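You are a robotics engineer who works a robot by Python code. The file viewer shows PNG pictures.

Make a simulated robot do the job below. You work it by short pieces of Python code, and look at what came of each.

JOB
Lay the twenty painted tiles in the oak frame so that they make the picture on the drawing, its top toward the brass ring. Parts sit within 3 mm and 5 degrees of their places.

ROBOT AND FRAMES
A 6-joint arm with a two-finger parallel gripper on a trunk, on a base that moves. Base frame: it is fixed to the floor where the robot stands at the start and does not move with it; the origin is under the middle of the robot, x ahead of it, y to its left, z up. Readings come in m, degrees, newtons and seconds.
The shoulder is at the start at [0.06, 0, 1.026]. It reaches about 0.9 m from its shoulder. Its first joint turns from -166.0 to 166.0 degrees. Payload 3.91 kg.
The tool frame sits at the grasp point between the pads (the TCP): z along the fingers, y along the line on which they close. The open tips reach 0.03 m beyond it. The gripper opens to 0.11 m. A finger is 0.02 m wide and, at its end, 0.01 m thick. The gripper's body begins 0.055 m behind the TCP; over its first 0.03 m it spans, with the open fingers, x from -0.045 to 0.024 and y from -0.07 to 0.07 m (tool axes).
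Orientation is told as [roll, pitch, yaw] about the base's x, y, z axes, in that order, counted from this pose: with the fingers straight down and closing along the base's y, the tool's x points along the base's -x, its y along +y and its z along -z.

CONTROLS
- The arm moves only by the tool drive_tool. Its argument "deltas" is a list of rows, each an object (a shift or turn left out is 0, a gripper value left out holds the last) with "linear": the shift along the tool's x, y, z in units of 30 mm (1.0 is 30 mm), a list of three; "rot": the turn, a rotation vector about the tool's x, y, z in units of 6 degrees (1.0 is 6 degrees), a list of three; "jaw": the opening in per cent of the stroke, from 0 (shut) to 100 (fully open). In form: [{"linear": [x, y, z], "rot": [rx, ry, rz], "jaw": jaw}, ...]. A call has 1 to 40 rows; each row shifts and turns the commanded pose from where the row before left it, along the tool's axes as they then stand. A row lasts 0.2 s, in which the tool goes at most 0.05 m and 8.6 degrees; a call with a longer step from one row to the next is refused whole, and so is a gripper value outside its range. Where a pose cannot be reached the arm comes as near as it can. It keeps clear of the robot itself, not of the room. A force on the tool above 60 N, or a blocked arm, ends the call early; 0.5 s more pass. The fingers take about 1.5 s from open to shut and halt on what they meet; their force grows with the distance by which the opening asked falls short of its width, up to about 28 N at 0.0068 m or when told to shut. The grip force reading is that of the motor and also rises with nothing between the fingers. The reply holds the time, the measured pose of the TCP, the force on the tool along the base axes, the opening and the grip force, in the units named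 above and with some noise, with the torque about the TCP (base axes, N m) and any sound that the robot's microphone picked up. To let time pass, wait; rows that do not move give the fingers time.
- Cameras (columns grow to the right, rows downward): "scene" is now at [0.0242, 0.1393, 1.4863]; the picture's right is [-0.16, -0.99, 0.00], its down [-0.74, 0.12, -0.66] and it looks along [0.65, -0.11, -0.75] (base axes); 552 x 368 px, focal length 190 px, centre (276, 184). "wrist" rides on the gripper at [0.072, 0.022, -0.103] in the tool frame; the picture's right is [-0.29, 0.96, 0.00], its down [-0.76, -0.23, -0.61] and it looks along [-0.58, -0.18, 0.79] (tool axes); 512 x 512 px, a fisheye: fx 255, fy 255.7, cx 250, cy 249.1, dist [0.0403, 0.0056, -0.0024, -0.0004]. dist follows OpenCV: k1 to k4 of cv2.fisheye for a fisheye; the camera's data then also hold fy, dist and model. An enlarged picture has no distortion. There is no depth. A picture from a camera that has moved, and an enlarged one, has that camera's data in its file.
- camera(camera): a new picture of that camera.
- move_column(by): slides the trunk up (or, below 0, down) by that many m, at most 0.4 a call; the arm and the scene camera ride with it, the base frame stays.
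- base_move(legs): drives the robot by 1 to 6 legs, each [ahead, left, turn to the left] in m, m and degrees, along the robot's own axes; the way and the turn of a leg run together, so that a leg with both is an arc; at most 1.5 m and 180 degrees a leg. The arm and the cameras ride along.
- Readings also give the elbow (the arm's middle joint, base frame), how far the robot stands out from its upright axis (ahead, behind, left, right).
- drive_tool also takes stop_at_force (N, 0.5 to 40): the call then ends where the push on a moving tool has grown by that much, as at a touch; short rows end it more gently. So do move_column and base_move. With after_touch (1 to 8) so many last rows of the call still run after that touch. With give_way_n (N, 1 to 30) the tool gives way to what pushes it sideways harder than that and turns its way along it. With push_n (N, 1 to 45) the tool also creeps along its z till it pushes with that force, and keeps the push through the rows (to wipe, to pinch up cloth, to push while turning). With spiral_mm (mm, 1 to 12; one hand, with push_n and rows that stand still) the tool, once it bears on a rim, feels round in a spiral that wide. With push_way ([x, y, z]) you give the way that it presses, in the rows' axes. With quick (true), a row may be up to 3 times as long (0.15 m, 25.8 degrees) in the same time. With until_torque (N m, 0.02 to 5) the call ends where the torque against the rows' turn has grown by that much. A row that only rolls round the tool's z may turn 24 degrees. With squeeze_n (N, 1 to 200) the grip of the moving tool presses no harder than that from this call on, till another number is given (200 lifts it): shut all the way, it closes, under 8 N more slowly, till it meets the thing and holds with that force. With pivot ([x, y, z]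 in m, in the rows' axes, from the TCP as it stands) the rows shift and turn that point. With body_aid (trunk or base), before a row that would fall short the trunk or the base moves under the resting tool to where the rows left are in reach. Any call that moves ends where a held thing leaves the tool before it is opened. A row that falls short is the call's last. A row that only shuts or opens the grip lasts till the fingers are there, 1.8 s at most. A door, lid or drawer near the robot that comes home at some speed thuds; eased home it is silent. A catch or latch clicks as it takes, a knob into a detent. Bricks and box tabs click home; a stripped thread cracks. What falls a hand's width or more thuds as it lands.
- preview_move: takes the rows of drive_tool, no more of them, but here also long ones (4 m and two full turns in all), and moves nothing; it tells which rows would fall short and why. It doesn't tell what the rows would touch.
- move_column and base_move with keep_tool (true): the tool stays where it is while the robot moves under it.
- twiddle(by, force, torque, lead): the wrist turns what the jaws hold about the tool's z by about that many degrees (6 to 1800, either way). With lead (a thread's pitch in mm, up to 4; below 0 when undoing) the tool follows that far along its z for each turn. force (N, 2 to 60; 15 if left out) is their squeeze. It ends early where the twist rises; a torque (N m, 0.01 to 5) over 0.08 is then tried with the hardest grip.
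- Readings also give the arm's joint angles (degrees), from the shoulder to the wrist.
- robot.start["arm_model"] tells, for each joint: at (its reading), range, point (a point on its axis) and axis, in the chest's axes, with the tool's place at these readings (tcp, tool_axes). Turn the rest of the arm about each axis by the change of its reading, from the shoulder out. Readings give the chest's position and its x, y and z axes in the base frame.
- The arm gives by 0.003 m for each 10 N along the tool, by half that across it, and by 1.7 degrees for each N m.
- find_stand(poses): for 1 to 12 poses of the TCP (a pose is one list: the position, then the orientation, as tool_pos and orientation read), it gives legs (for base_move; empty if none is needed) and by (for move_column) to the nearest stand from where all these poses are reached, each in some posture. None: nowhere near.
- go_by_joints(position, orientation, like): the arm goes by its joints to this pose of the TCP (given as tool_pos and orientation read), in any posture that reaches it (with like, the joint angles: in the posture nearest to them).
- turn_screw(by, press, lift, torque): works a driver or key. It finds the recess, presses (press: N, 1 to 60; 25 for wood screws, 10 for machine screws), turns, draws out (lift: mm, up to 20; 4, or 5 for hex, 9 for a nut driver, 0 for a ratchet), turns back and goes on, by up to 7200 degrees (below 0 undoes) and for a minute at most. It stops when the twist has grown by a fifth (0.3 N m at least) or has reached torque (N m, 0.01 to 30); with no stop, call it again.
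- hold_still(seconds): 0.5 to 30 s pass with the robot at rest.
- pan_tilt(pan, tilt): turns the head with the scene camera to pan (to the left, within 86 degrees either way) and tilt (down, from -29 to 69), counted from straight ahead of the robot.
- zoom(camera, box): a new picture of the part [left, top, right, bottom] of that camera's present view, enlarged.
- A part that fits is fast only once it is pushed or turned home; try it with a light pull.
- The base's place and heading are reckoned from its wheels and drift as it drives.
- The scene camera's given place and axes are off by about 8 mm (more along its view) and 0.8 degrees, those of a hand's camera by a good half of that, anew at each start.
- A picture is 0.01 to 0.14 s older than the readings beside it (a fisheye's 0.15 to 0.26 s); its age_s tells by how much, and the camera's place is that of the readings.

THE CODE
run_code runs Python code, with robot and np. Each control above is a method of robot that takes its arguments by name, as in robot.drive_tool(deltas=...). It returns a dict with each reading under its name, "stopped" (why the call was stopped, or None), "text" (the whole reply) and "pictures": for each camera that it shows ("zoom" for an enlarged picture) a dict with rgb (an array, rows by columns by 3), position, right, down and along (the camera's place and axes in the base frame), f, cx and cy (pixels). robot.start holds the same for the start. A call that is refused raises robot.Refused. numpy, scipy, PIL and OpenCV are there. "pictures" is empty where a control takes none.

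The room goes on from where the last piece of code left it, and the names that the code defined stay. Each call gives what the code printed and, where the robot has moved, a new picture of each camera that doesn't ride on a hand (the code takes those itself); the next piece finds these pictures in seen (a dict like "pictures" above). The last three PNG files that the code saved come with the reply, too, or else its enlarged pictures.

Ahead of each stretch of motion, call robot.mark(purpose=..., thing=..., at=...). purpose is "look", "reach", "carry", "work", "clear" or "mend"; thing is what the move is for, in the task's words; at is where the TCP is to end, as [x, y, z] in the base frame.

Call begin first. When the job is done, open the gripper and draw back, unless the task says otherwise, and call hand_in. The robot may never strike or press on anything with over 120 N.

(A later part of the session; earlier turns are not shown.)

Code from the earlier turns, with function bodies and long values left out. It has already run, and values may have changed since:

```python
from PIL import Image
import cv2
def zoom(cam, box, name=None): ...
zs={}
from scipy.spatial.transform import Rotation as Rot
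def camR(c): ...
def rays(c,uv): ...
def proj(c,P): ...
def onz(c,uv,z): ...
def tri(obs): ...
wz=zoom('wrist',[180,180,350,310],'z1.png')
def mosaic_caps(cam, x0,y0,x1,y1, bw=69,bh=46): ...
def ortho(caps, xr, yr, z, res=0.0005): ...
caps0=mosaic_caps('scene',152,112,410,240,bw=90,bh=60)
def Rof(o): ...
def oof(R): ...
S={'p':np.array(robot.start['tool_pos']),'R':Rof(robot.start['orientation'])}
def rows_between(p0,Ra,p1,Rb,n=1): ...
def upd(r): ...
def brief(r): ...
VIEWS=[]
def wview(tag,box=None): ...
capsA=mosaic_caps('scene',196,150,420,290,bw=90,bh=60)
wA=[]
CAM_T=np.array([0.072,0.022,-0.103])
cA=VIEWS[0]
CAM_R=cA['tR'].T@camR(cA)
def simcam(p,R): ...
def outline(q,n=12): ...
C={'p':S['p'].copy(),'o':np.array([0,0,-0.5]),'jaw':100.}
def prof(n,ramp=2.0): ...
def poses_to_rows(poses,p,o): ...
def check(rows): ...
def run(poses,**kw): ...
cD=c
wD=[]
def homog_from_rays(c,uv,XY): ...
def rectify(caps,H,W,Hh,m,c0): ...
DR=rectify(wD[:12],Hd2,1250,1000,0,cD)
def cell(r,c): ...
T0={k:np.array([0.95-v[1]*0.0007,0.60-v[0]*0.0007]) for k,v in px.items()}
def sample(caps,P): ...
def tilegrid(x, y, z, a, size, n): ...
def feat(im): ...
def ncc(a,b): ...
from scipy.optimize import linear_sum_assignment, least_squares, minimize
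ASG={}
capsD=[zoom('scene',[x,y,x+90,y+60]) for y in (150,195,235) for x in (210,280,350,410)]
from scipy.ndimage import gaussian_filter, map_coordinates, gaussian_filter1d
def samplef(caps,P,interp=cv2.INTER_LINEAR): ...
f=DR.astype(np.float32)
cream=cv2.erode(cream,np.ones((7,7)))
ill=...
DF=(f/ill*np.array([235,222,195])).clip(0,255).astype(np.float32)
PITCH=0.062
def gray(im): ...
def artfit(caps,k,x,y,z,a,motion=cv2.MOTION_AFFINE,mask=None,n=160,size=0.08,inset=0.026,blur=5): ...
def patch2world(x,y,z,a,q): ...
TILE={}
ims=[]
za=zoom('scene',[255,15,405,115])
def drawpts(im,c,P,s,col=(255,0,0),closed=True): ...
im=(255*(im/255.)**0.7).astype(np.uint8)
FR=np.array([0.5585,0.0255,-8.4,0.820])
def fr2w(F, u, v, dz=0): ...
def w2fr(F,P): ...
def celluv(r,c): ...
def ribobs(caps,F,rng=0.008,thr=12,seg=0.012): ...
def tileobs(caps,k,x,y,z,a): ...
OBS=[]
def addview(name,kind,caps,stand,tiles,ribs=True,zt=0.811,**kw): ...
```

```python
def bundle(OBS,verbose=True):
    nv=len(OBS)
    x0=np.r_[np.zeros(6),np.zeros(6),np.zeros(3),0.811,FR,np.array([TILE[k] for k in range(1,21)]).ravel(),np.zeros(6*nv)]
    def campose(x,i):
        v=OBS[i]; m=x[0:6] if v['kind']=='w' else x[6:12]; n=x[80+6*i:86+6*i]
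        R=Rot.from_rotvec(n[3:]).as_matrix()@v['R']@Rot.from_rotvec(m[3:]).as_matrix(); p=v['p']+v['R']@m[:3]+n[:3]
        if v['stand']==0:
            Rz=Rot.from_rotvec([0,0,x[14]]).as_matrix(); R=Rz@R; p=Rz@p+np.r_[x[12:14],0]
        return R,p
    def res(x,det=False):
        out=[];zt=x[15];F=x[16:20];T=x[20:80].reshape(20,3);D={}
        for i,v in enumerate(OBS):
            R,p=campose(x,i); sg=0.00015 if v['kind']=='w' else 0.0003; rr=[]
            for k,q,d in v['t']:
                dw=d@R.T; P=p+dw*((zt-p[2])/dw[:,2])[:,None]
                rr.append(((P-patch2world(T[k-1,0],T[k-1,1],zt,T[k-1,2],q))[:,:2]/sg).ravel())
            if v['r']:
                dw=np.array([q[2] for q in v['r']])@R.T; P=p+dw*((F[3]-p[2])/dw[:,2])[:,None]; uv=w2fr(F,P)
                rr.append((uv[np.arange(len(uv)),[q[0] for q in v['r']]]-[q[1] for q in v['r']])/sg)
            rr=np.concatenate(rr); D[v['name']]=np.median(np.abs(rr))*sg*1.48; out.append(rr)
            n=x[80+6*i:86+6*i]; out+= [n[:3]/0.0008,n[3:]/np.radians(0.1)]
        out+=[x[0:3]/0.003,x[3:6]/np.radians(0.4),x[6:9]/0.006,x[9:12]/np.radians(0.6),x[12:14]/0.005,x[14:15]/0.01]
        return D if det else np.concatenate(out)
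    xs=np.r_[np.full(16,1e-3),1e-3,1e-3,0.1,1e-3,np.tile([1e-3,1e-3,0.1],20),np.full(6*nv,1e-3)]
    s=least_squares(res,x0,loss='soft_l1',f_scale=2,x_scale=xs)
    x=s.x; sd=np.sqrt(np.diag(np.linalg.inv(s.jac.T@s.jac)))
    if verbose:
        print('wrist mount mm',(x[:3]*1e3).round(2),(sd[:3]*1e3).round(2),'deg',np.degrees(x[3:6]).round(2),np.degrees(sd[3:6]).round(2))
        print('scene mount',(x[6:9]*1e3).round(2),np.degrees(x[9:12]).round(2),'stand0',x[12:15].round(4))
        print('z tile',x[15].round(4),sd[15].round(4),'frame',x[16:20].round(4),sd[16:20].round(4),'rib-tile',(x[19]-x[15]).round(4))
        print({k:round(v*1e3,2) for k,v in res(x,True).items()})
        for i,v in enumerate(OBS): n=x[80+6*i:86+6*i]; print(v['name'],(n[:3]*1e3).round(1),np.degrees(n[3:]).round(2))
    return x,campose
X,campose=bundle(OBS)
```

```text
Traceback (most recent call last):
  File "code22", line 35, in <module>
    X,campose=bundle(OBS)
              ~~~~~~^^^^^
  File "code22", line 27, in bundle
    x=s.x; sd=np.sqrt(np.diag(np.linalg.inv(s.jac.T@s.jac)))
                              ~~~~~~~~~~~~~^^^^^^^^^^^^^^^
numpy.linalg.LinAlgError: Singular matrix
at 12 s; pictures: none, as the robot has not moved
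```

```python
def bundle(OBS,verbose=True):
    nv=len(OBS)
    x0=np.r_[np.zeros(6),np.zeros(6),np.zeros(3),0.811,FR,np.array([TILE[k] for k in range(1,21)]).ravel(),np.zeros(6*nv)]
    def campose(x,i):
        v=OBS[i]; m=x[0:6] if v['kind']=='w' else x[6:12]; n=x[80+6*i:86+6*i]
        R=Rot.from_rotvec(n[3:]).as_matrix()@v['R']@Rot.from_rotvec(m[3:]).as_matrix(); p=v['p']+v['R']@m[:3]+n[:3]
        if v['stand']==0:
            Rz=Rot.from_rotvec([0,0,x[14]]).as_matrix(); R=Rz@R; p=Rz@p+np.r_[x[12:14],0]
        return R,p
    def res(x,det=False):
        out=[];zt=x[15];F=x[16:20];T=x[20:80].reshape(20,3);D={}
        for i,v in enumerate(OBS):
            R,p=campose(x,i); sg=0.00015 if v['kind']=='w' else 0.0003; rr=[]
            for k,q,d in v['t']:
                dw=d@R.T; P=p+dw*((zt-p[2])/dw[:,2])[:,None]
                rr.append(((P-patch2world(T[k-1,0],T[k-1,1],zt,T[k-1,2],q))[:,:2]/sg).ravel())
            if v['r']:
                dw=np.array([q[2] for q in v['r']])@R.T; P=p+dw*((F[3]-p[2])/dw[:,2])[:,None]; uv=w2fr(F,P)
                rr.append((uv[np.arange(len(uv)),[q[0] for q in v['r']]]-[q[1] for q in v['r']])/sg)
            rr=np.concatenate(rr); D[v['name']]=np.median(np.abs(rr))*sg*1.48; out.append(rr)
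            n=x[80+6*i:86+6*i]; out+= [n[:3]/0.0008,n[3:]/np.radians(0.1)]
        out+=[x[0:3]/0.003,x[3:6]/np.radians(0.4),x[6:9]/0.006,x[9:12]/np.radians(0.6),x[12:14]/0.005,x[14:15]/0.01,(x[20:80]-x0[20:80])/np.tile([0.03,0.03,5],20)]
        return D if det else np.concatenate(out)
    xs=np.r_[np.full(16,1e-3),1e-3,1e-3,0.1,1e-3,np.tile([1e-3,1e-3,0.1],20),np.full(6*nv,1e-3)]
    s=least_squares(res,x0,x_scale=xs); s=least_squares(res,s.x,loss='soft_l1',f_scale=2,x_scale=xs)
    x=s.x; sd=np.sqrt(np.diag(np.linalg.pinv(s.jac.T@s.jac)))
    if verbose:
        print('wrist mount mm',(x[:3]*1e3).round(2),(sd[:3]*1e3).round(2),'deg',np.degrees(x[3:6]).round(2),np.degrees(sd[3:6]).round(2))
        print('scene mount',(x[6:9]*1e3).round(2),np.degrees(x[9:12]).round(2),'stand0',x[12:15].round(4))
        print('z tile',x[15].round(4),sd[15].round(4),'frame',x[16:20].round(4),sd[16:20].round(4),'rib-tile',(x[19]-x[15]).round(4))
        print({k:round(float(v)*1e3,2) for k,v in res(x,True).items()})
        for i,v in enumerate(OBS): n=x[80+6*i:86+6*i]; print(v['name'],(n[:3]*1e3).round(1),np.degrees(n[3:]).round(2))
    return x,campose
X,campose=bundle(OBS)
print(X[20:80].reshape(20,3).round(4).tolist())
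```

```text
wrist mount mm [-0.65  0.89  0.7 ] [1.05 1.83 2.26] deg [0.03 0.01 0.08] [0.06 0.16 0.21]
scene mount [-0.64 -4.3   3.57] [-0.21 -0.09 -0.14] stand0 [-0.0042 -0.0019 -0.0023]
z tile 0.8089 0.0028 frame [ 0.5554  0.0241 -8.5438  0.8166] [0.0006 0.0006 0.2545 0.0028] rib-tile 0.0077
{'s0': 0.08, 'w0': 0.03, 'sA': 0.06, 'sD': 0.07, 'wA': 0.07, 'wD': 0.07}
s0 [ 0.2 -0.3  0. ] [ 0.    0.01 -0.01]
w0 [-0.3  0.3  0.6] [0.05 0.07 0.02]
sA [-0.   0.2 -0. ] [-0.  0.  0.]
sD [-0.1  0.1 -0. ] [ 0.   -0.    0.01]
wA [ 0.3 -0.3  0.3] [ 0.02  0.01 -0.03]
wD [-0.1  0.1 -1. ] [0.1  0.05 0.  ]
[[0.9183, 0.3792, 23.7335], [0.8015, 0.3757, 42.3007], [0.7037, 0.4386, 15.3284], [0.6934, 0.3147, 259.8665], [0.6025, 0.419, 324.8207], [0.5108, 0.4343, 346.5981], [0.5051, 0.2659, 266.936], [0.7626, -0.1172, 282.7103], [0.8148, -0.2246, 158.5241], [0.8226, -0.3617, 168.2353], [0.75, -0.4507, 357.7635], [0.714, -0.3559, 119.0488], [0.6471, -0.2347, 13.6906], [0.591, -0.3177, 159.092], [0.5199, -0.207, 90.2325], [0.4874, -0.2949, 350.1793], [0.5155, -0.4152, 340.1336], [0.418, -0.1882, 91.4705], [0.4006, -0.2845, 259.1972], [0.411, -0.3877, 340.7899]]
at 12 s; pictures: none, as the robot has not moved
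```

```python
def corrected(c,i):
    R,p=campose(X,i); c=dict(c); c['position']=p; c['right'],c['down'],c['along']=R.T; return c
B=[]
for a,b in [((62,49),(53,58)),((480,46),(526,52)),((460,185),(414,168)),((139,188),(66,173)),((113,305),(65,318)),((469,302),(457,311)),((162,88),(142,92)),((185,297),(143,306)),((398,88),(410,89)),((399,294),(379,302))]:
    P,r=tri([(corrected(zs['stand'],0),a),(corrected(zs['standA'],2),b)]);B.append(P);print(P.round(4),np.round(r,4))
B=np.array(B)
print(tri([(corrected(zs['standA'],2),(526,52)),(corrected(cD,5),(899/2,231/2))]))
FR=X[16:20].copy(); ZT=X[15]
for k in range(1,21): TILE[k]=X[20:80].reshape(20,3)[k-1].tolist()
TILE[3][1]-=0.002
MOUNT=X[:6].copy()
def quadpts(a,b,c,d,n=25):
    t=np.linspace(0,1,n); return np.array([(a*(1-u)+b*u)*(1-v)+(d*(1-u)+c*u)*v for u in t for v in t])
lb=B[3]+(B[2]-B[3])*0.2; rb=B[3]+(B[2]-B[3])*0.8
EASEL=np.vstack([quadpts(B[0],B[1],B[2],B[3],40),quadpts(B[6],B[6],lb,B[7]),quadpts(B[8],B[8],rb,B[9])])
SH=np.array([0.2705,0.1935,1.026])
def segdist(P,a,b):
    t=np.clip((P-a)@(b-a)/((b-a)@(b-a)),0,1); return np.linalg.norm(P-a-t[:,None]*(b-a),axis=1)
def boxdist(q,lo,hi): return np.linalg.norm(np.maximum(np.maximum(np.array(lo)-q,q-np.array(hi)),0),axis=1)
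def clearance(p,o,SH_=None,det=False):
    sh=SH if SH_ is None else SH_
    R=Rof(o);p=np.array(p);q=(EASEL-p)@R;W=p-0.205*R[:,2]
    d=W-sh;L=np.linalg.norm(d);L1,L2=0.3654,0.3373
    if L>0.698: return -1
    e=d/L; n=np.array([0,0,1.])-e[2]*e; n/=np.linalg.norm(n); a=(L1**2-L2**2+L*L)/(2*L); E=sh+a*e+np.sqrt(max(L1**2-a*a,0))*n
    D={'fing':boxdist(q,[-0.03,-0.07,-0.055],[0.03,0.07,0.035]).min(),'body':boxdist(q,[-0.045,-0.072,-0.12],[0.03,0.072,-0.055]).min(),
       'cam':(np.linalg.norm(q-[0.077,0.023,-0.11],axis=1)-0.03).min(),'wrist':(segdist(EASEL,p-0.1*R[:,2],W)-0.045).min(),'fore':(segdist(EASEL,W,E)-0.045).min()}
    return D if det else min(D.values())
SHB=np.array([0.225,-0.10,1.026])
def fingergap(k,yaw,present):
    # least gap between the opened fingers (72 mm) and other tiles or the frame
    x,y,_=TILE[k]; R=Rof([0,0,yaw]); pts=[]
    for j in present:
        if j!=k: pts.append(outline(patch2world(TILE[j][0],TILE[j][1],0,TILE[j][2],np.array([[-1,-1],[1,-1],[1,1],[-1,1]])*0.029),15))
    pts.append(outline(fr2w(FR,np.array([1,1,-1,-1])*0.1425,np.array([1,-1,-1,1])*0.1735),80))
    P=np.vstack(pts); P[:,2]=0; q=(P-[x,y,0])@R; q[:,1]=np.abs(q[:,1])
    return boxdist(q,[-0.011,0.029,-1],[0.011,0.048,1]).min()
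def wrap(a): return (a+180)%360-180
for k in range(1,21):
    s=''
    for m in range(4):
        yw=wrap(TILE[k][2]+90*m)
        s+=' | %s %5.0f A%4.0f B%4.0f g%3.0f'%('HV'[m%2],yw,1e3*min(clearance([*TILE[k][:2],z],[0,0,yw]) for z in(0.835,0.88)),1e3*min(clearance([*TILE[k][:2],z],[0,0,yw],SHB) for z in(0.835,0.88)),1e3*fingergap(k,yw,range(1,21)))
    print('%2d'%k,ASG[k][0],s)
```

```text
[0.8279 0.2773 1.0393] [0.0003 0.0003]
[ 0.777  -0.0492  1.041 ] [0.0002 0.0002]
[ 0.9096 -0.0698  0.8051] [0.0005 0.0005]
[0.956  0.259  0.8069] [0.0001 0.0001]
[0.7846 0.2835 0.8041] [0.0002 0.0002]
[ 0.7373 -0.0442  0.8028] [0.0001 0.0001]
[0.8508 0.2084 0.9826] [0.0011 0.0011]
[0.7862 0.2169 0.8035] [0.0004 0.0004]
[0.8132 0.0106 0.9873] [0. 0.]
[0.7554 0.019  0.8058] [0. 0.]
(array([ 0.777201  , -0.0488839 ,  1.04024387]), [np.float64(0.000533193893359774), np.float64(0.0005331938933594678)])
 1 (2, 2)  | H    24 A  35 B-1000 g 61 | V   114 A  23 B-1000 g 28 | H  -156 A  29 B-1000 g 61 | V   -66 A  35 B-1000 g 28
 2 (2, 0)  | H    42 A  33 B-1000 g 25 | V   132 A   4 B-1000 g 34 | H  -138 A  33 B-1000 g 25 | V   -48 A  57 B-1000 g 34
 3 (0, 2)  | H    15 A 125 B-1000 g 37 | V   105 A 127 B-1000 g 13 | H  -165 A 130 B-1000 g 37 | V   -75 A 147 B-1000 g 13
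 4 (2, 4)  | H  -100 A  63 B  63 g 54 | V   -10 A  79 B  79 g 38 | H    80 A  63 B  63 g 54 | V   170 A  48 B  48 g 38
 5 (3, 2)  | H   -35 A 221 B 221 g 29 | V    55 A 198 B 198 g 15 | H   145 A 169 B 169 g 29 | V  -125 A 198 B 198 g 15
 6 (3, 0)  | H   -13 A 296 B 296 g 48 | V    77 A 275 B 275 g  7 | H   167 A 248 B 248 g 48 | V  -103 A 275 B 275 g  7
 7 (3, 3)  | H   -93 A 213 B 213 g 43 | V    -3 A 253 B 253 g  9 | H    87 A 213 B 213 g 43 | V   177 A 212 B 212 g  9
 8 (1, 2)  | H   -77 A   5 B   5 g 35 | V    13 A   6 B   6 g 29 | H   103 A   2 B   2 g 35 | V  -167 A  18 B  18 g 29
 9 (1, 3)  | H   159 A  74 B  87 g 44 | V  -111 A  74 B  76 g 51 | H   -21 A  74 B  91 g 44 | V    69 A  74 B 109 g 51
10 (2, 1)  | H   168 A-1000 B 228 g 27 | V  -102 A-1000 B 203 g 20 | H   -12 A-1000 B 228 g 27 | V    78 A-1000 B 230 g 20
11 (2, 3)  | H    -2 A-1000 B 314 g 25 | V    88 A-1000 B 314 g 43 | H   178 A-1000 B 314 g 25 | V   -92 A-1000 B 292 g 43
12 (0, 1)  | H   119 A-1000 B 233 g 35 | V  -151 A-1000 B 243 g 18 | H   -61 A-1000 B 216 g 35 | V    29 A-1000 B 232 g 18
13 (0, 0)  | H    14 A 153 B 153 g 20 | V   104 A 149 B 149 g 32 | H  -166 A 165 B 165 g 20 | V   -76 A 142 B 142 g 32
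14 (1, 0)  | H   159 A 253 B 253 g 10 | V  -111 A 222 B 222 g 28 | H   -21 A 251 B 251 g 10 | V    69 A 262 B 275 g 28
15 (0, 4)  | H    90 A 221 B 221 g 24 | V  -180 A 230 B 230 g 11 | H   -90 A 223 B 223 g 24 | V     0 A 233 B 233 g 11
16 (3, 4)  | H   -10 A 299 B 299 g 10 | V    80 A 303 B 303 g 10 | H   170 A 309 B 309 g 10 | V  -100 A 282 B 282 g 10
17 (0, 3)  | H   -20 A 343 B 371 g 39 | V    70 A 343 B 393 g 31 | H   160 A 343 B 375 g 39 | V  -110 A 343 B 343 g 31
18 (3, 1)  | H    91 A 305 B 305 g 25 | V  -179 A 298 B 298 g  8 | H   -89 A 310 B 310 g 25 | V     1 A 325 B 325 g  8
19 (1, 4)  | H  -101 A 350 B 350 g 10 | V   -11 A 365 B 365 g 18 | H    79 A 363 B 363 g 10 | V   169 A 377 B 377 g 18
20 (1, 1)  | H   -19 A 408 B 416 g 21 | V    71 A 408 B 429 g 31 | H   161 A 408 B 423 g 21 | V  -109 A 393 B 393 g 31
at 12 s; pictures: none, as the robot has not moved
```

```python
PHI=FR[2]
def cellxy(k): return fr2w(FR,*celluv(*ASG[k][0]))[:2]
AT={ASG[k][0]:k for k in ASG}
def az(p,sh): return np.degrees(np.arctan2(p[1]-sh[1],p[0]-sh[0]))
OPT={}
for st,sh in ((0,SH),(1,SHB)):
    for k in range(1,21):
        L=[]
        if np.hypot(TILE[k][0]-sh[0],TILE[k][1]-sh[1])>(0.678 if k==1 else 0.675) : OPT[st,k]=L; continue
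        if (k==8 and st==0) or (k<=7 and st==1): OPT[st,k]=L; continue
        for m in range(4):
            yp=wrap(TILE[k][2]+90*m-az(TILE[k],sh))+az(TILE[k],sh)
            yq=wrap(PHI+90*m-az(cellxy(k),sh))+az(cellxy(k),sh)
            if abs(yp-az(TILE[k],sh))>160 or abs(yq-az(cellxy(k),sh))>160: continue
            cl=min(min(clearance([*TILE[k][:2],z],[0,0,yp],sh) for z in(0.835,0.88)),min(clearance([*cellxy(k),z],[0,0,yq],sh) for z in(0.85,0.89)))
            if k==8:
                if m!=2: continue
            elif cl<0.025: continue
            L.append((m,yp,yq))
        OPT[st,k]=L
def free(k,m,done):
    r_,c_=ASG[k][0]; nb=[(r_,c_-1),(r_,c_+1)] if m%2==0 else [(r_-1,c_),(r_+1,c_)]
    return not any(AT.get(q) in done for q in nb)
from functools import lru_cache
NEAR={k:[j for j in range(1,21) if j!=k and np.hypot(TILE[k][0]-TILE[j][0],TILE[k][1]-TILE[j][1])<0.12] for k in range(1,21)}
@lru_cache(None)
def fg(k,m,pres): return fingergap(k,TILE[k][2]+90*m,pres)
def mv(p,q,a,b): return max(np.hypot(*(np.array(p[:2])-q[:2]))/0.04,abs(a-b)/8.3)+0.02*abs(a-b)
def search(start,W=6000):
    beam=[start]
    for step in range(20-len(start[1])):
        nb={}
        for cost,done,st,pos,yaw,seq in beam:
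            for s2 in ((0,1) if st==0 and all(j in done for j in range(1,8)) else (st,)):
                for k in range(1,21):
                    if k in done: continue
                    if step==0 and len(done)==0 and k not in(1,2): continue
                    for m,yp,yq in OPT[s2,k]:
                        g=fg(k,m%2,tuple(j for j in NEAR[k] if j not in done))
                        c=cost+mv(pos,np.array(TILE[k]),yaw,yp)+mv(TILE[k],cellxy(k),yp,yq)+(0 if free(k,m,done) else 25)+(3 if g<0.012 else 0)
                        key=(done|{k},s2,k,m)
                        if key not in nb or c<nb[key][0]: nb[key]=(c,done|{k},s2,cellxy(k),yq,seq+[(k,s2,m,round(yp,1),round(yq,1),free(k,m,done),round(g*1e3))])
        def h(b):
            done=b[1]; e=0
            for k in range(1,21):
                if k not in done:
                    e+=BASE[k]+(0 if (free(k,0,done) or free(k,1,done)) else 25)
            return b[0]+e
        beam=sorted(nb.values(),key=h)[:W]
    return beam[0]
BASE={k:min(mv(TILE[k],cellxy(k),yp,yq) for st in(0,1) for m,yp,yq in OPT[st,k])+np.hypot(*(np.array(TILE[k][:2])-FR[:2]))/0.04 for k in range(1,21)}
import time;t=time.time()
b=search((0,frozenset(),0,C['p'],160.,[]),1500); print(b[0],time.time()-t)
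for s in b[5]: print(ASG[s[0]][0],[float(v) if not isinstance(v,(bool,int)) else v for v in s])
```

```text
542.524277979146 45.869056940078735
(2, 2) [1, 0, 0, 23.7, -8.5, True, 61]
(1, 4) [19, 0, 1, -10.8, 81.5, True, 18]
(3, 4) [16, 0, 1, 80.2, 81.5, True, 27]
(1, 0) [14, 0, 3, 69.1, -98.5, True, 48]
(0, 2) [3, 0, 3, -74.7, -98.5, True, 13]
(2, 4) [4, 0, 0, -100.1, -8.5, True, 122]
(0, 0) [13, 0, 0, 13.7, -8.5, True, 20]
(2, 0) [2, 0, 0, 42.3, -8.5, True, 189]
(3, 2) [5, 0, 0, -35.2, -8.5, True, 36]
(3, 0) [6, 0, 0, -13.4, -8.5, True, 177]
(3, 3) [7, 0, 1, -3.1, 81.5, True, 9]
(0, 4) [15, 0, 0, 90.2, -8.5, True, 24]
(0, 1) [12, 1, 3, 29.0, -98.5, True, 18]
(2, 1) [10, 1, 1, -101.8, 81.5, True, 58]
(1, 2) [8, 1, 2, 102.7, 171.5, True, 35]
(2, 3) [11, 1, 1, 87.8, 81.5, False, 271]
(3, 1) [18, 1, 0, 91.5, -8.5, False, 38]
(0, 3) [17, 1, 1, 70.1, 81.5, True, 31]
(1, 3) [9, 1, 3, 68.5, -98.5, False, 107]
(1, 1) [20, 1, 3, -109.2, -98.5, False, 236]
at 12 s; pictures: none, as the robot has not moved
```

```python
import random, math
CXY={k:cellxy(k) for k in range(1,21)}
DIST={(j,k):float(np.hypot(*(CXY[j]-np.array(TILE[k][:2])))/0.04) for j in range(1,21) for k in range(1,21)}
NB={(k,m):[AT.get(q) for q in ([(ASG[k][0][0],ASG[k][0][1]-1),(ASG[k][0][0],ASG[k][0][1]+1)] if m==0 else [(ASG[k][0][0]-1,ASG[k][0][1]),(ASG[k][0][0]+1,ASG[k][0][1])])] for k in range(1,21) for m in (0,1)}
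def evalseq(order,done0=(),yaw0=23.7,prev0=None,st0=0,ret=False):
    # order holds tile numbers and 0 for the change of stand
    st=st0;done=set(done0);states=[(0,yaw0,[])];prev=prev0
    for k in order:
        if k==0: st=1; continue
        opts=OPT[st,k]
        if not opts: return 1e6
        new=[];d=DIST[prev,k] if prev else 0;pres=tuple(j for j in NEAR[k] if j not in done)
        for m,yp,yq in opts:
            fr=not any(j in done for j in NB[k,m%2]); g=fg(k,m%2,pres)
            c0=max(DIST[k,k],abs(yp-yq)/8.3)+0.02*abs(yp-yq)+(0 if fr else 25)+(3 if g<0.012 else 0)
            bb=min(states,key=lambda s:s[0]+max(d,abs(s[1]-yp)/8.3)+0.02*abs(s[1]-yp))
            new.append((bb[0]+max(d,abs(bb[1]-yp)/8.3)+0.02*abs(bb[1]-yp)+c0,yq,bb[2]+[(k,st,m,round(float(yp),1),round(float(yq),1),fr,round(g*1e3))] if ret else None))
        states=new;done.add(k);prev=k
    bb=min(states,key=lambda s:s[0]); return bb if ret else bb[0]
def anneal(order,fix=1,iters=40000,**kw):
    cur=order[:];cc=evalseq(cur,**kw);bst=(cc,cur[:])
    for it in range(iters):
        T=8*(1-it/iters)+0.2; n=cur[:]; i=random.randrange(fix,len(n)); j=random.randrange(fix,len(n))
        if random.random()<0.5: n[i],n[j]=n[j],n[i]
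        else: n.insert(j,n.pop(i))
        c=evalseq(n,**kw)
        if c<cc or random.random()<math.exp((cc-c)/T):
            cur,cc=n,c
            if c<bst[0]: bst=(c,n[:])
    return bst
t=time.time();R_=[]
for s in range(4):
    R_.append(anneal([1,2,3,4,5,6,16,7,18,0,8,13,14,15,17,19,20,9,10,11,12],iters=40000)); print(R_[-1],time.time()-t)
PLAN=evalseq(min(R_)[1],ret=True)[2]
for s in PLAN: print(ASG[s[0]][0],s)
```

```text
(np.float64(524.2425170323642), [1, 19, 16, 14, 5, 18, 6, 3, 4, 13, 2, 7, 0, 15, 12, 10, 8, 11, 17, 9, 20]) 19.154375553131104
(np.float64(523.3863687253754), [1, 19, 16, 14, 4, 13, 3, 2, 5, 6, 7, 15, 0, 12, 10, 8, 11, 18, 17, 9, 20]) 39.70309782028198
(np.float64(528.9159668931437), [1, 19, 16, 14, 4, 13, 3, 2, 5, 6, 7, 0, 15, 17, 8, 11, 12, 10, 18, 9, 20]) 59.533161878585815
(np.float64(523.3863687253754), [1, 19, 16, 14, 4, 13, 3, 2, 5, 6, 7, 15, 0, 12, 10, 8, 11, 18, 17, 9, 20]) 74.70811438560486
(2, 2) (1, 0, 0, 23.7, -8.5, True, 61)
(1, 4) (19, 0, 1, -10.8, 81.5, True, 18)
(3, 4) (16, 0, 1, 80.2, 81.5, True, 27)
(1, 0) (14, 0, 3, 69.1, -98.5, True, 48)
(2, 4) (4, 0, 0, -100.1, -8.5, True, 122)
(0, 0) (13, 0, 0, 13.7, -8.5, True, 20)
(0, 2) (3, 0, 0, 15.3, -8.5, True, 37)
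(2, 0) (2, 0, 0, 42.3, -8.5, True, 189)
(3, 2) (5, 0, 0, -35.2, -8.5, True, 36)
(3, 0) (6, 0, 0, -13.4, -8.5, True, 177)
(3, 3) (7, 0, 1, -3.1, 81.5, True, 9)
(0, 4) (15, 0, 0, 90.2, -8.5, True, 24)
(0, 1) (12, 1, 3, 29.0, -98.5, True, 18)
(2, 1) (10, 1, 1, -101.8, 81.5, True, 58)
(1, 2) (8, 1, 2, 102.7, 171.5, True, 35)
(2, 3) (11, 1, 1, 87.8, 81.5, False, 271)
(3, 1) (18, 1, 0, 91.5, -8.5, False, 38)
(0, 3) (17, 1, 1, 70.1, 81.5, True, 31)
(1, 3) (9, 1, 3, 68.5, -98.5, False, 107)
(1, 1) (20, 1, 3, -109.2, -98.5, False, 236)
at 12 s; pictures: none, as the robot has not moved
```

```python
from scipy.special import comb
def bez(ctrl,s,m=200):
    ctrl=np.array(ctrl,float);n=len(ctrl)-1;t=np.linspace(0,1,m)
    P=sum(comb(n,i)*(t**i*(1-t)**(n-i))[:,None]*ctrl[i] for i in range(n+1))
    L=np.r_[0,np.cumsum(np.linalg.norm(np.diff(P,axis=0),axis=1))]
    return np.stack([np.interp(np.array(s)*L[-1],L,P[:,i]) for i in range(P.shape[1])],-1),L[-1]
def pathclear(poses,p0=None,o0=None):
    pts=[(C['p'] if p0 is None else p0,C['o'] if o0 is None else o0)]+[(q[0],q[1]) for q in poses]; out=[]
    for a,b in zip(pts[:-1],pts[1:]):
        out.append(min(clearance(np.array(a[0])*(1-t)+np.array(b[0])*t,np.array(a[1])*(1-t)+np.array(b[1])*t) for t in(0.5,1)))
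    return np.array(out)
JO=70/110*100; JC=54.5/110*100
x,y,a=TILE[1]
ph=np.array([x,y,0.872]);oh=np.array([0,0,23.7])
n=20;s=prof(n,2.5);P,L=bez([C['p'],[0.80,0.34,1.16],[0.84,0.43,1.10],[0.915,0.39,0.97],ph],s)
sy=np.r_[prof(18,1.5),1,1]
poses=[(P[i],C['o']+(oh-C['o'])*sy[i],100+(JO-100)*min(1,(i+1)/6)) for i in range(n)]
print(L,(pathclear(poses)*1e3).round(0),check(poses_to_rows(poses,C['p'],C['o'])))
print(robot.preview_move(deltas=poses_to_rows(poses,C['p'],C['o']))['text'])
```

```text
0.4815822941058479 [75. 75. 76. 75. 72. 68. 60. 52. 49. 53. 65. 76. 79. 68. 60. 51. 45. 41.
 39. 38.] (np.float64(0.027359392912049068), np.float64(8.178000000000031))
every row is in reach
at 12 s; pictures: scene
```

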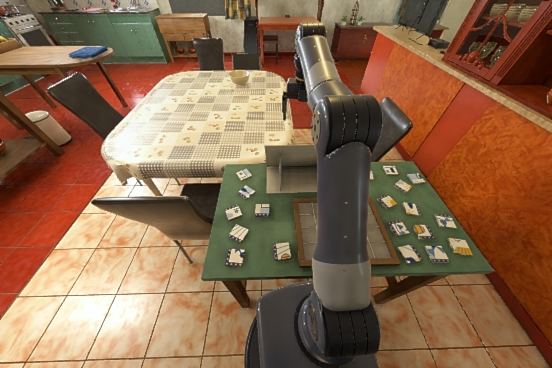

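```python
robot.mark(purpose='reach',thing='painted tile 1 (house wall with one window)',at=[x,y,0.8345])
r=run(poses);brief(r)
c=wview('h1');Image.fromarray(c['rgb']).resize((1024,1024),Image.LANCZOS).save('w0.png')
print(c['position'],S['p']+S['R']@CAM_T,C['p']+Rof(C['o'])@CAM_T)
for v in (VIEWS[0],cD,c): print((v['tR'].T@(v['position']-v['tp'])).round(4),np.degrees(Rot.from_matrix(CAM_R.T@v['tR'].T@camR(v)).as_rotvec()).round(2))
def cmdcam(c,p=None,o=None):
    p=C['p'] if p is None else p; R=Rof(C['o'] if o is None else o)
    c=dict(c);c['raw']=(np.array(c['position']),camR(c)); Rc=R@CAM_R
    c['position']=p+R@CAM_T+Rc@MOUNT[:3]; c['right'],c['down'],c['along']=(Rc@Rot.from_rotvec(MOUNT[3:]).as_matrix()).T
    return c
def zoomat(P,margin=6,tag='z'):
    uv=proj(cmdcam(cA),P); lo=uv.min(0)-margin; hi=uv.max(0)+margin
    lo=np.clip(lo,0,511);hi=np.clip(hi,1,512)
    return cmdcam(wview(tag,[int(lo[0]),int(lo[1]),int(np.ceil(hi[0])),int(np.ceil(hi[1]))]))
SQ=np.array([[-1,-1],[1,-1],[1,1],[-1,1]])
def fittile(caps,k,x,y,z,a,fixz=False,**kw):
    cp=np.array(caps[0]['position'])
    for it in range(3):
        M,cc,pt=artfit(caps,k,x,y,z,a,**kw)
        if M is None: return None
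        ang=np.degrees(np.arctan2(M[1,0]-M[0,1],M[0,0]+M[1,1])); sv=np.linalg.svd(M[:,:2])[1]
        P=patch2world(x,y,z,a,M[:,2])[0]
        if not fixz: P=cp+(P-cp)/sv.mean()
        x,y,z=P;a=a-ang
    return dict(x=x,y=y,z=z,a=a,cc=cc,sv=sv)
def show(f): return 'x %.4f y %.4f z %.4f a %.2f cc %.3f aniso %.4f'%(f['x'],f['y'],f['z'],wrap(f['a']),f['cc'],f['sv'][0]/f['sv'][1]-1)
def seetile(k,x,y,z,a):
    cz=zoomat(patch2world(x,y,z,a,SQ*0.036)); f=fittile([cz],k,x,y,z,a); return f,cz
f,cz=seetile(1,x,y,ZT,a);print(show(f),TILE[1])
Image.fromarray(cz['rgb']).resize((1024,1024),Image.LANCZOS).save('w1.png')
```

```text
{'t': 16.2, 'stopped': None, 'tool_pos': [0.9157, 0.3778, 0.871], 'orientation': [0.0, -0.1, 23.5], 'contact_force': [0.2, 0.0, 0.3], 'width': 0.0693, 'gripper_force': 0.0, 'joint angles': [-16.4, 74.7, 0.0, 22.6, 0.0, 82.6, -7.7]}
[0.8425 0.3697 0.9743] [0.84073444 0.36919375 0.97387418] [0.84357496 0.3704244  0.975     ]
[ 0.0724  0.0222 -0.1028] [ 0. -0.  0.]
[ 0.0722  0.022  -0.1035] [ 0.05  0.19 -0.05]
[ 0.0702  0.0218 -0.1034] [ 0.11  0.03 -0.14]
x 0.9148 y 0.3780 z 0.8085 a 23.90 cc 0.941 aniso 0.0038 [0.9183455202270784, 0.37922006748489384, 23.733497095460944]
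at 16 s; pictures: scene, w0.png, w1.png
```

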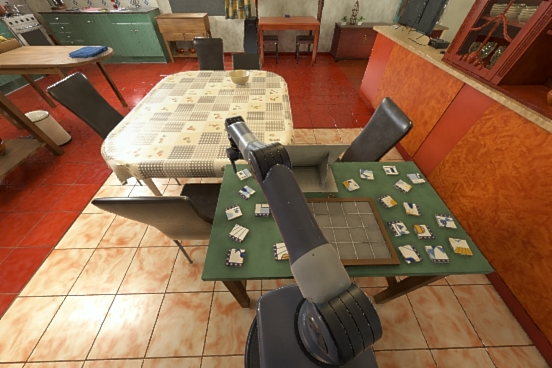

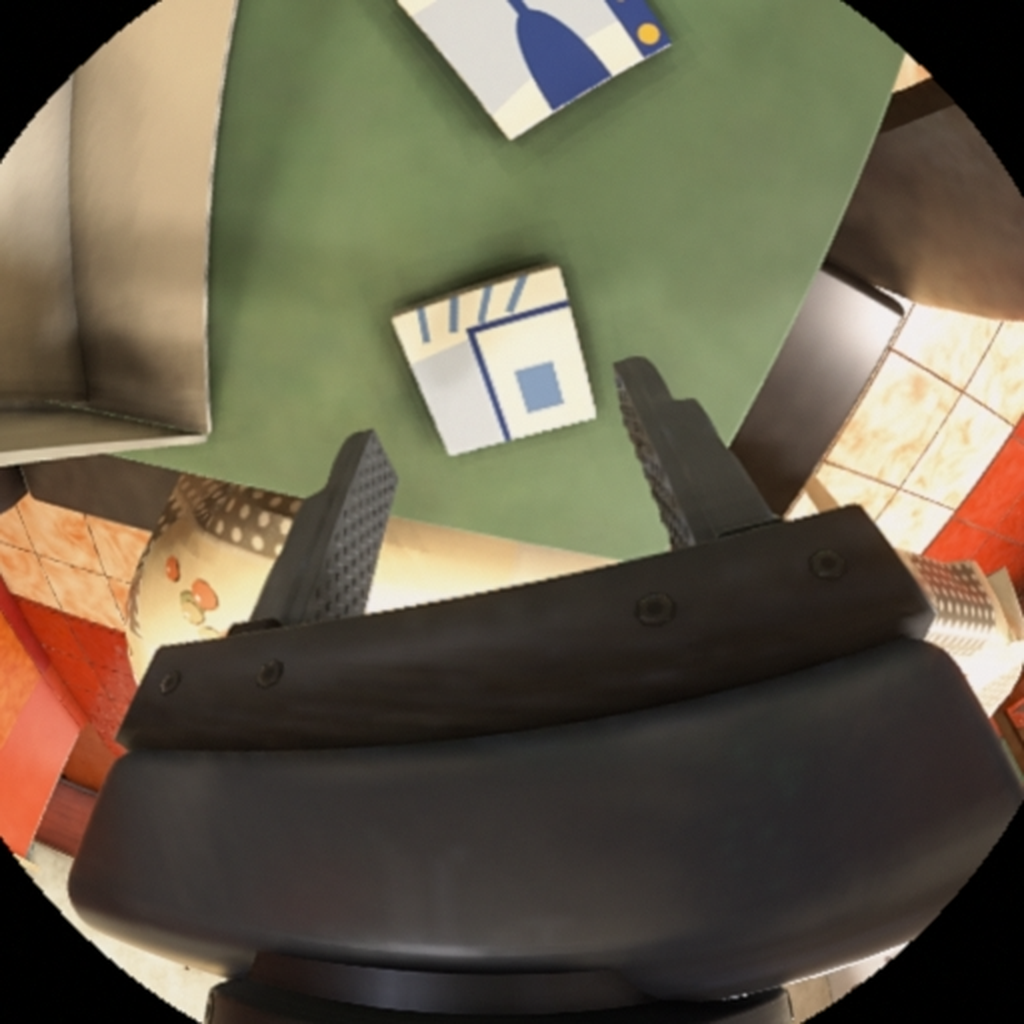

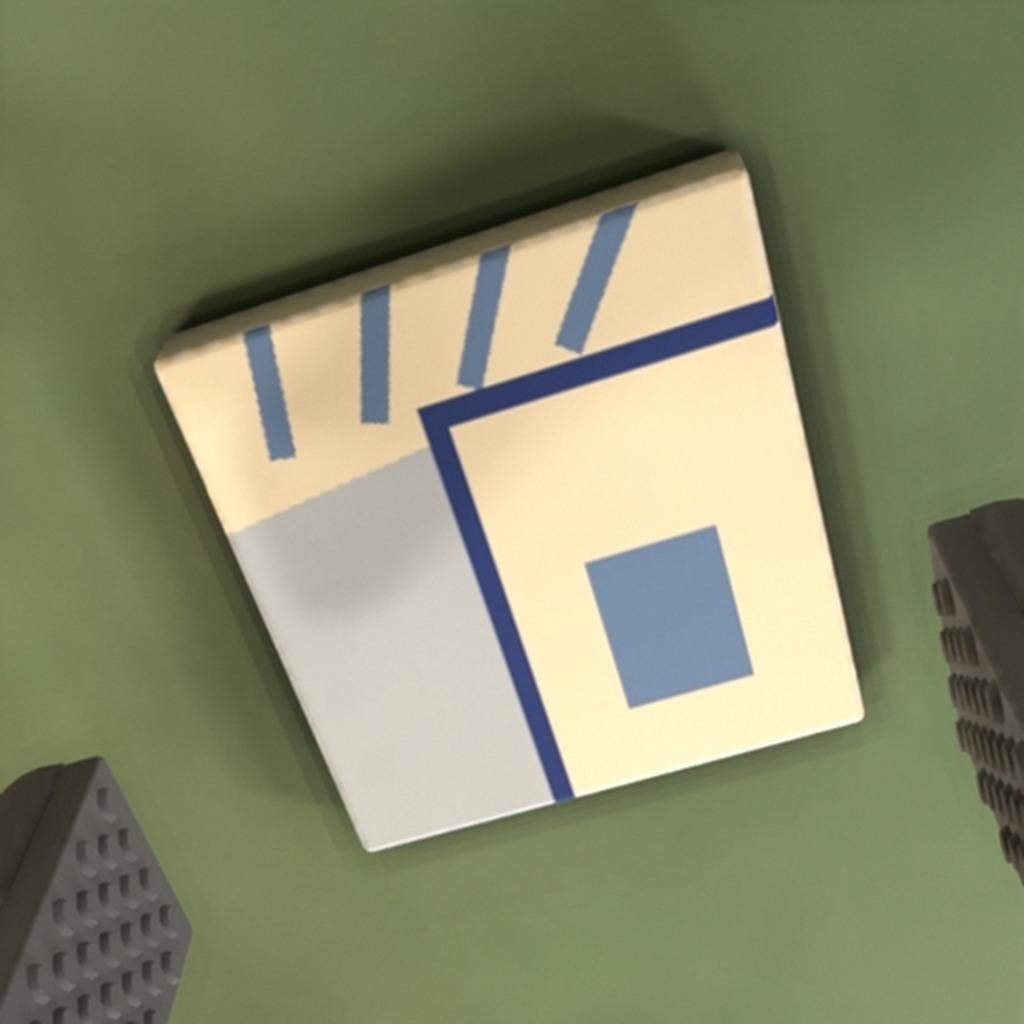

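```python
def toolcam(c):
    c=dict(c); c['position']=CAM_T+CAM_R@MOUNT[:3]; c['right'],c['down'],c['along']=(CAM_R@Rot.from_rotvec(MOUNT[3:]).as_matrix()).T; return c
def onplane(c,uv,ax,val):
    d=rays(c,uv);p=np.array(c['position']);return p+d*((val-p[ax])/d[:,ax])[:,None]
zl=wview('f',[150,200,215,265]); zr=wview('f',[295,165,360,230])
def boost(im,g=0.55): return (255*(im/255.)**g).astype(np.uint8)
ims=[]
for z_,sg in ((zl,-1),(zr,1)):
    im=cv2.resize(boost(z_['rgb']),(1024,1024),interpolation=cv2.INTER_CUBIC); tc=toolcam(z_)
    for zz in (0.03,0.025,0.02): drawpts(im,tc,np.array([[0.01,sg*0.035,zz],[0,sg*0.035,zz],[-0.01,sg*0.035,zz],[-0.01,sg*0.035,0.0],[0.01,sg*0.035,0.0]]),2)
    drawpts(im,tc,np.array([[0.01,sg*0.035,0.03],[0.01,sg*0.045,0.03]]),2)
    ims.append(im)
Image.fromarray(np.hstack(ims)).save('w1.png')
```

```text
at 16 s; pictures: none, as the robot has not moved
```

View /workdir/runs/start0/w1.png

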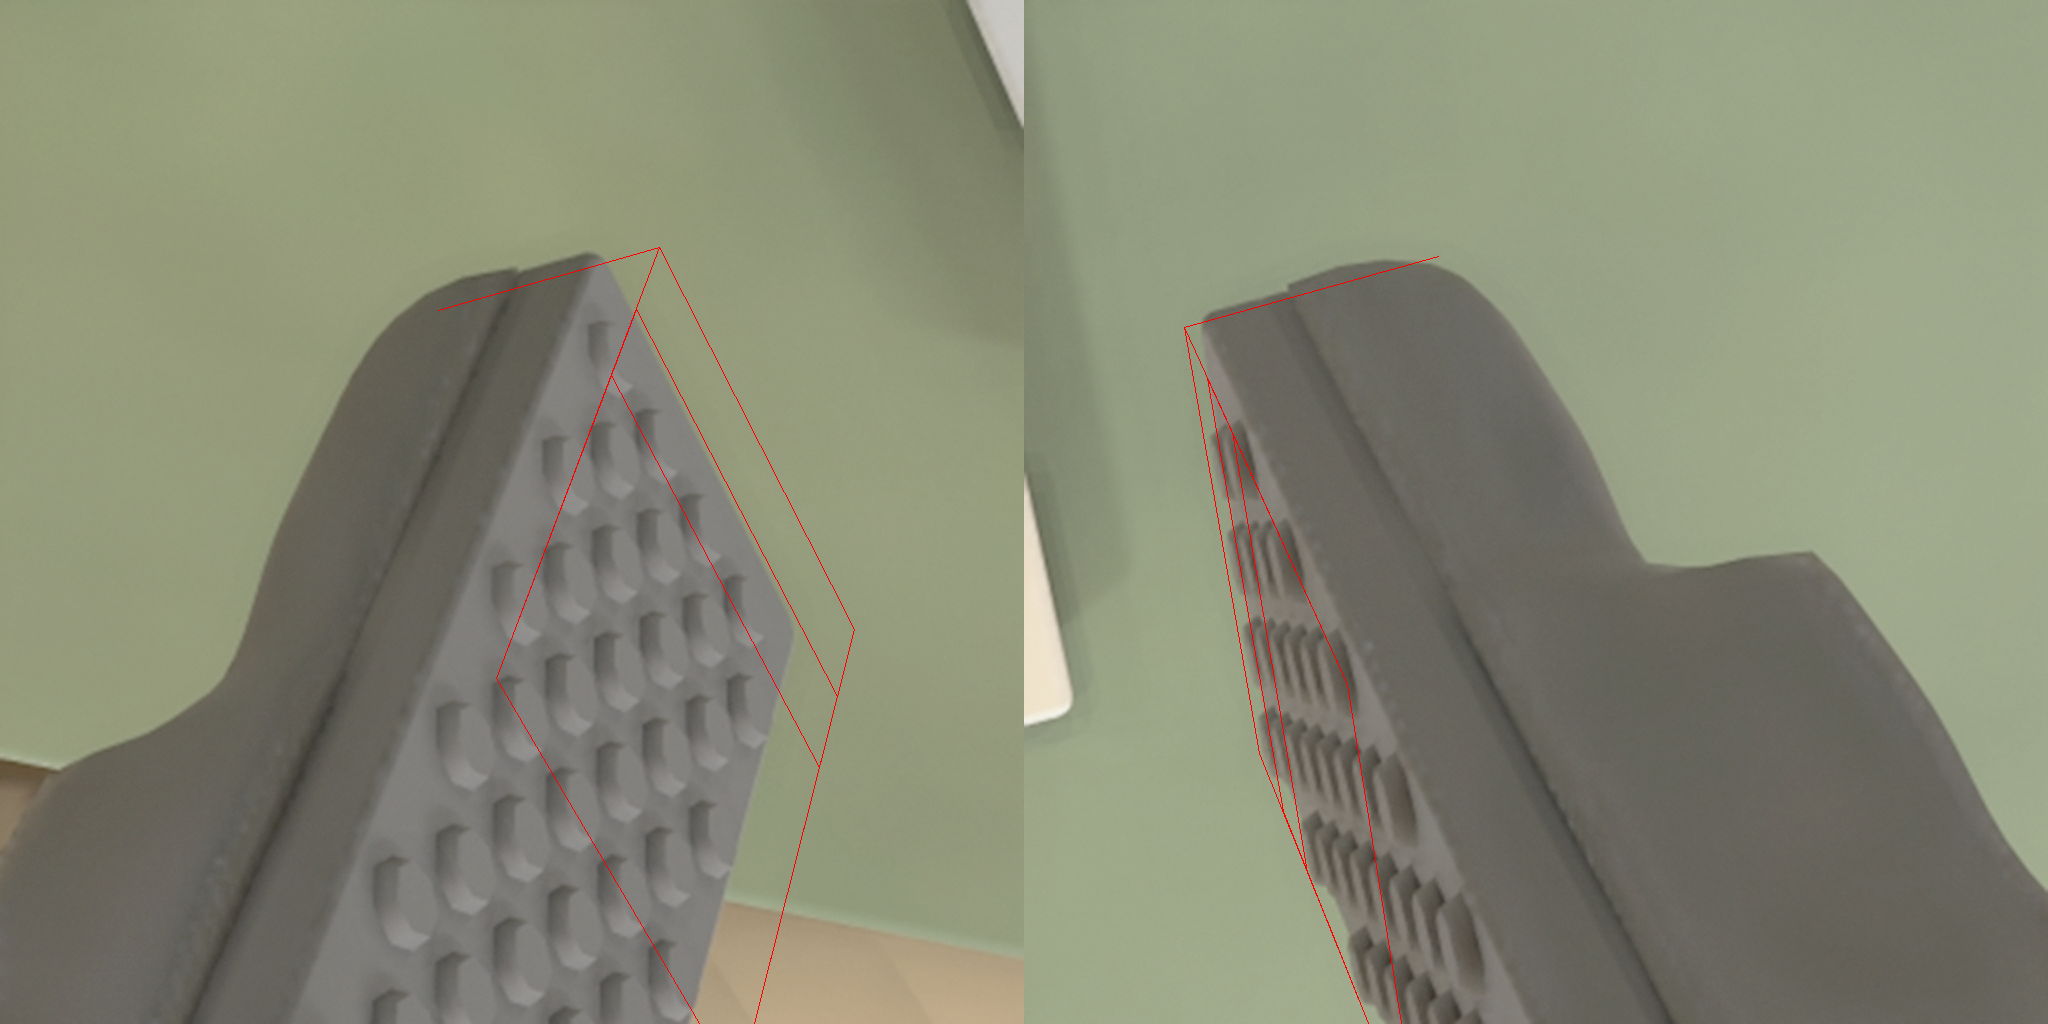

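```python
def padview(caps,y,res=0.00005):
    xs=np.arange(-0.02,0.02,res);zs_=np.arange(0.04,0.01,-res)
    Xg,Zg=np.meshgrid(xs,zs_); return samplef([toolcam(c) for c in caps],np.stack([Xg,np.full_like(Xg,y),Zg],-1)).astype(np.uint8)
def tipview(caps,yc,res=0.00005):
    xs=np.arange(0.02,-0.02,-res);ys=np.arange(yc-0.0125,yc+0.0125,res)
    Yg,Xg=np.meshgrid(ys,xs); im=boost(samplef([toolcam(c) for c in caps],np.stack([Xg,Yg,np.full_like(Xg,0.03)],-1)))
    im=np.ascontiguousarray(im); im[::4,250]=(255,0,0); im[200,::4]=(255,0,0); im[600,::4]=(255,0,0); return im
Image.fromarray(np.hstack([tipview(wA,-0.055),tipview([zl],-0.035),tipview([zr],0.035),tipview(wA,0.055)])).save('w2.png')
robot.zoom(camera='wrist',box=[200,130,300,230]);
```

```text
at 16 s; pictures: none, as the robot has not moved
```

View /workdir/runs/start0/w2.png

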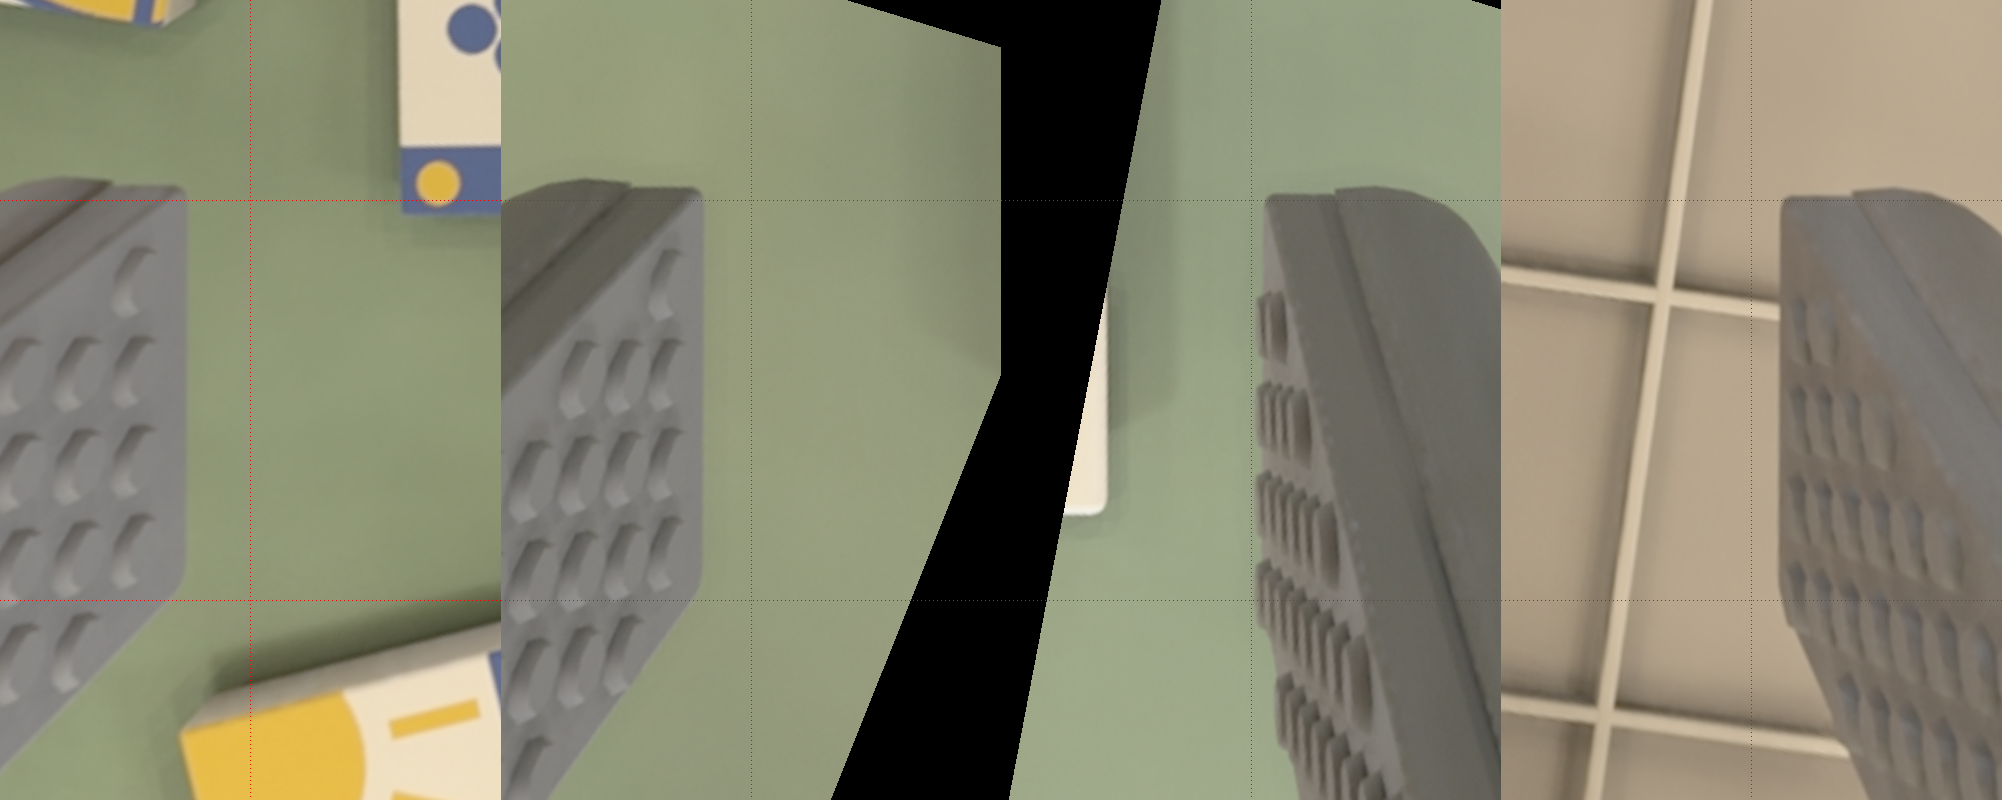

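```python
tc=toolcam(zl); cp=np.array(tc['position']); tip_app=np.array([0.00035,-0.00085,0.03])
QC=camR(tc).T@((tip_app-cp)/1.031)   # tip centre in camera axes
print(cp,QC)
DFs=cv2.GaussianBlur(DF,(0,0),0.7)
def hp(im,sig,m=None):
    L=np.log(im+25)
    if m is None: return L-cv2.GaussianBlur(L,(0,0),sig,borderType=cv2.BORDER_REFLECT)
    return (L-cv2.GaussianBlur(L*m[...,None],(0,0),sig)/(cv2.GaussianBlur(m,(0,0),sig)[...,None]+1e-6))*m[...,None]
def tileframe(x,y,z,a,tx=0,ty=0):
    a=np.radians(a); M=np.array([[np.sin(a),-np.cos(a),0],[-np.cos(a),-np.sin(a),0]]).T  # columns: right, down
    return np.array([x,y,z]),Rot.from_rotvec(np.radians([tx,ty,0])).as_matrix()@M
def fit2(caps,k,x,y,z,a,tilt=False,fixz=False,inset=0.0275,maskfn=None,t0=(0,0)):
    r_,c_=ASG[k][0]; res=0.00025; m=int(round(inset/res)); t=(np.arange(-m,m)+0.5)*res
    U,V=np.meshgrid(t,t); Q=np.stack([U,V],-1)
    tmp=cv2.remap(DFs,((U/PITCH+0.5+c_)*250-0.5).astype(np.float32),((V/PITCH+0.5+r_)*250-0.5).astype(np.float32),cv2.INTER_LINEAR)
    dn=lambda im,s: cv2.resize(cv2.GaussianBlur(im,(0,0),s),(m,m),interpolation=cv2.INTER_AREA)
    p0=np.array([x*1e3,y*1e3,z*1e3,a,t0[0],t0[1]]); idx=[0,1,3]+([] if fixz else [2])+([4,5] if tilt else [])
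    def pts(p):
        o,M=tileframe(p[0]/1e3,p[1]/1e3,p[2]/1e3,*p[3:]); return o+Q@M.T
    mk=None
    if maskfn is not None: mk=cv2.resize(maskfn(pts(p0)).astype(np.float32),(m,m),interpolation=cv2.INTER_NEAREST)
    for sig in (5,1.5):
        T=hp(dn(tmp,sig),8,mk)
        def rs(d):
            p=p0.copy();p[idx]+=d
            I=hp(dn(samplef(caps,pts(p)),np.hypot(sig,0.8)),8,mk)
            g=(I*T).sum((0,1))/((I*I).sum((0,1))+1e-9); return (I*g-T).ravel()
        d=np.zeros(len(idx))
        for it in range(8):
            r0=rs(d); J=np.stack([(rs(d+0.1*e)-rs(d-0.1*e))/0.2 for e in np.eye(len(idx))],1)
            w=1/np.sqrt(1+(r0/0.05)**2); st=np.linalg.lstsq(J*w[:,None],-r0*w,rcond=None)[0]; st=np.clip(st,-2,2); d+=st
            if np.abs(st).max()<0.02: break
        p0[idx]+=d
    cc=np.sqrt(max(0,1-(rs(np.zeros(len(idx)))**2).sum()/(T**2).sum()))
    return dict(x=p0[0]/1e3,y=p0[1]/1e3,z=p0[2]/1e3,a=p0[3],tx=p0[4],ty=p0[5],cc=cc)
def show(f): return 'x %.4f y %.4f z %.4f a %.2f tilt %.2f %.2f cc %.3f'%(f['x'],f['y'],f['z'],wrap(f['a']),f['tx'],f['ty'],f['cc'])
t=time.time()
print(show(fit2([cz],1,f['x'],f['y'],f['z'],f['a'])),time.time()-t)
print(show(fit2([cz],1,f['x']+0.001,f['y']-0.001,f['z']+0.001,f['a']+1,tilt=True)))
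```

```text
[ 0.07110485  0.02104272 -0.10298131] [-0.0002933  -0.02119488  0.14610916]
x 0.9147 y 0.3780 z 0.8090 a 23.98 tilt 0.00 0.00 cc 0.991 0.5928421020507812
x 0.9147 y 0.3780 z 0.8090 a 23.99 tilt 0.44 0.26 cc 0.992
at 16 s; pictures: none, as the robot has not moved
```

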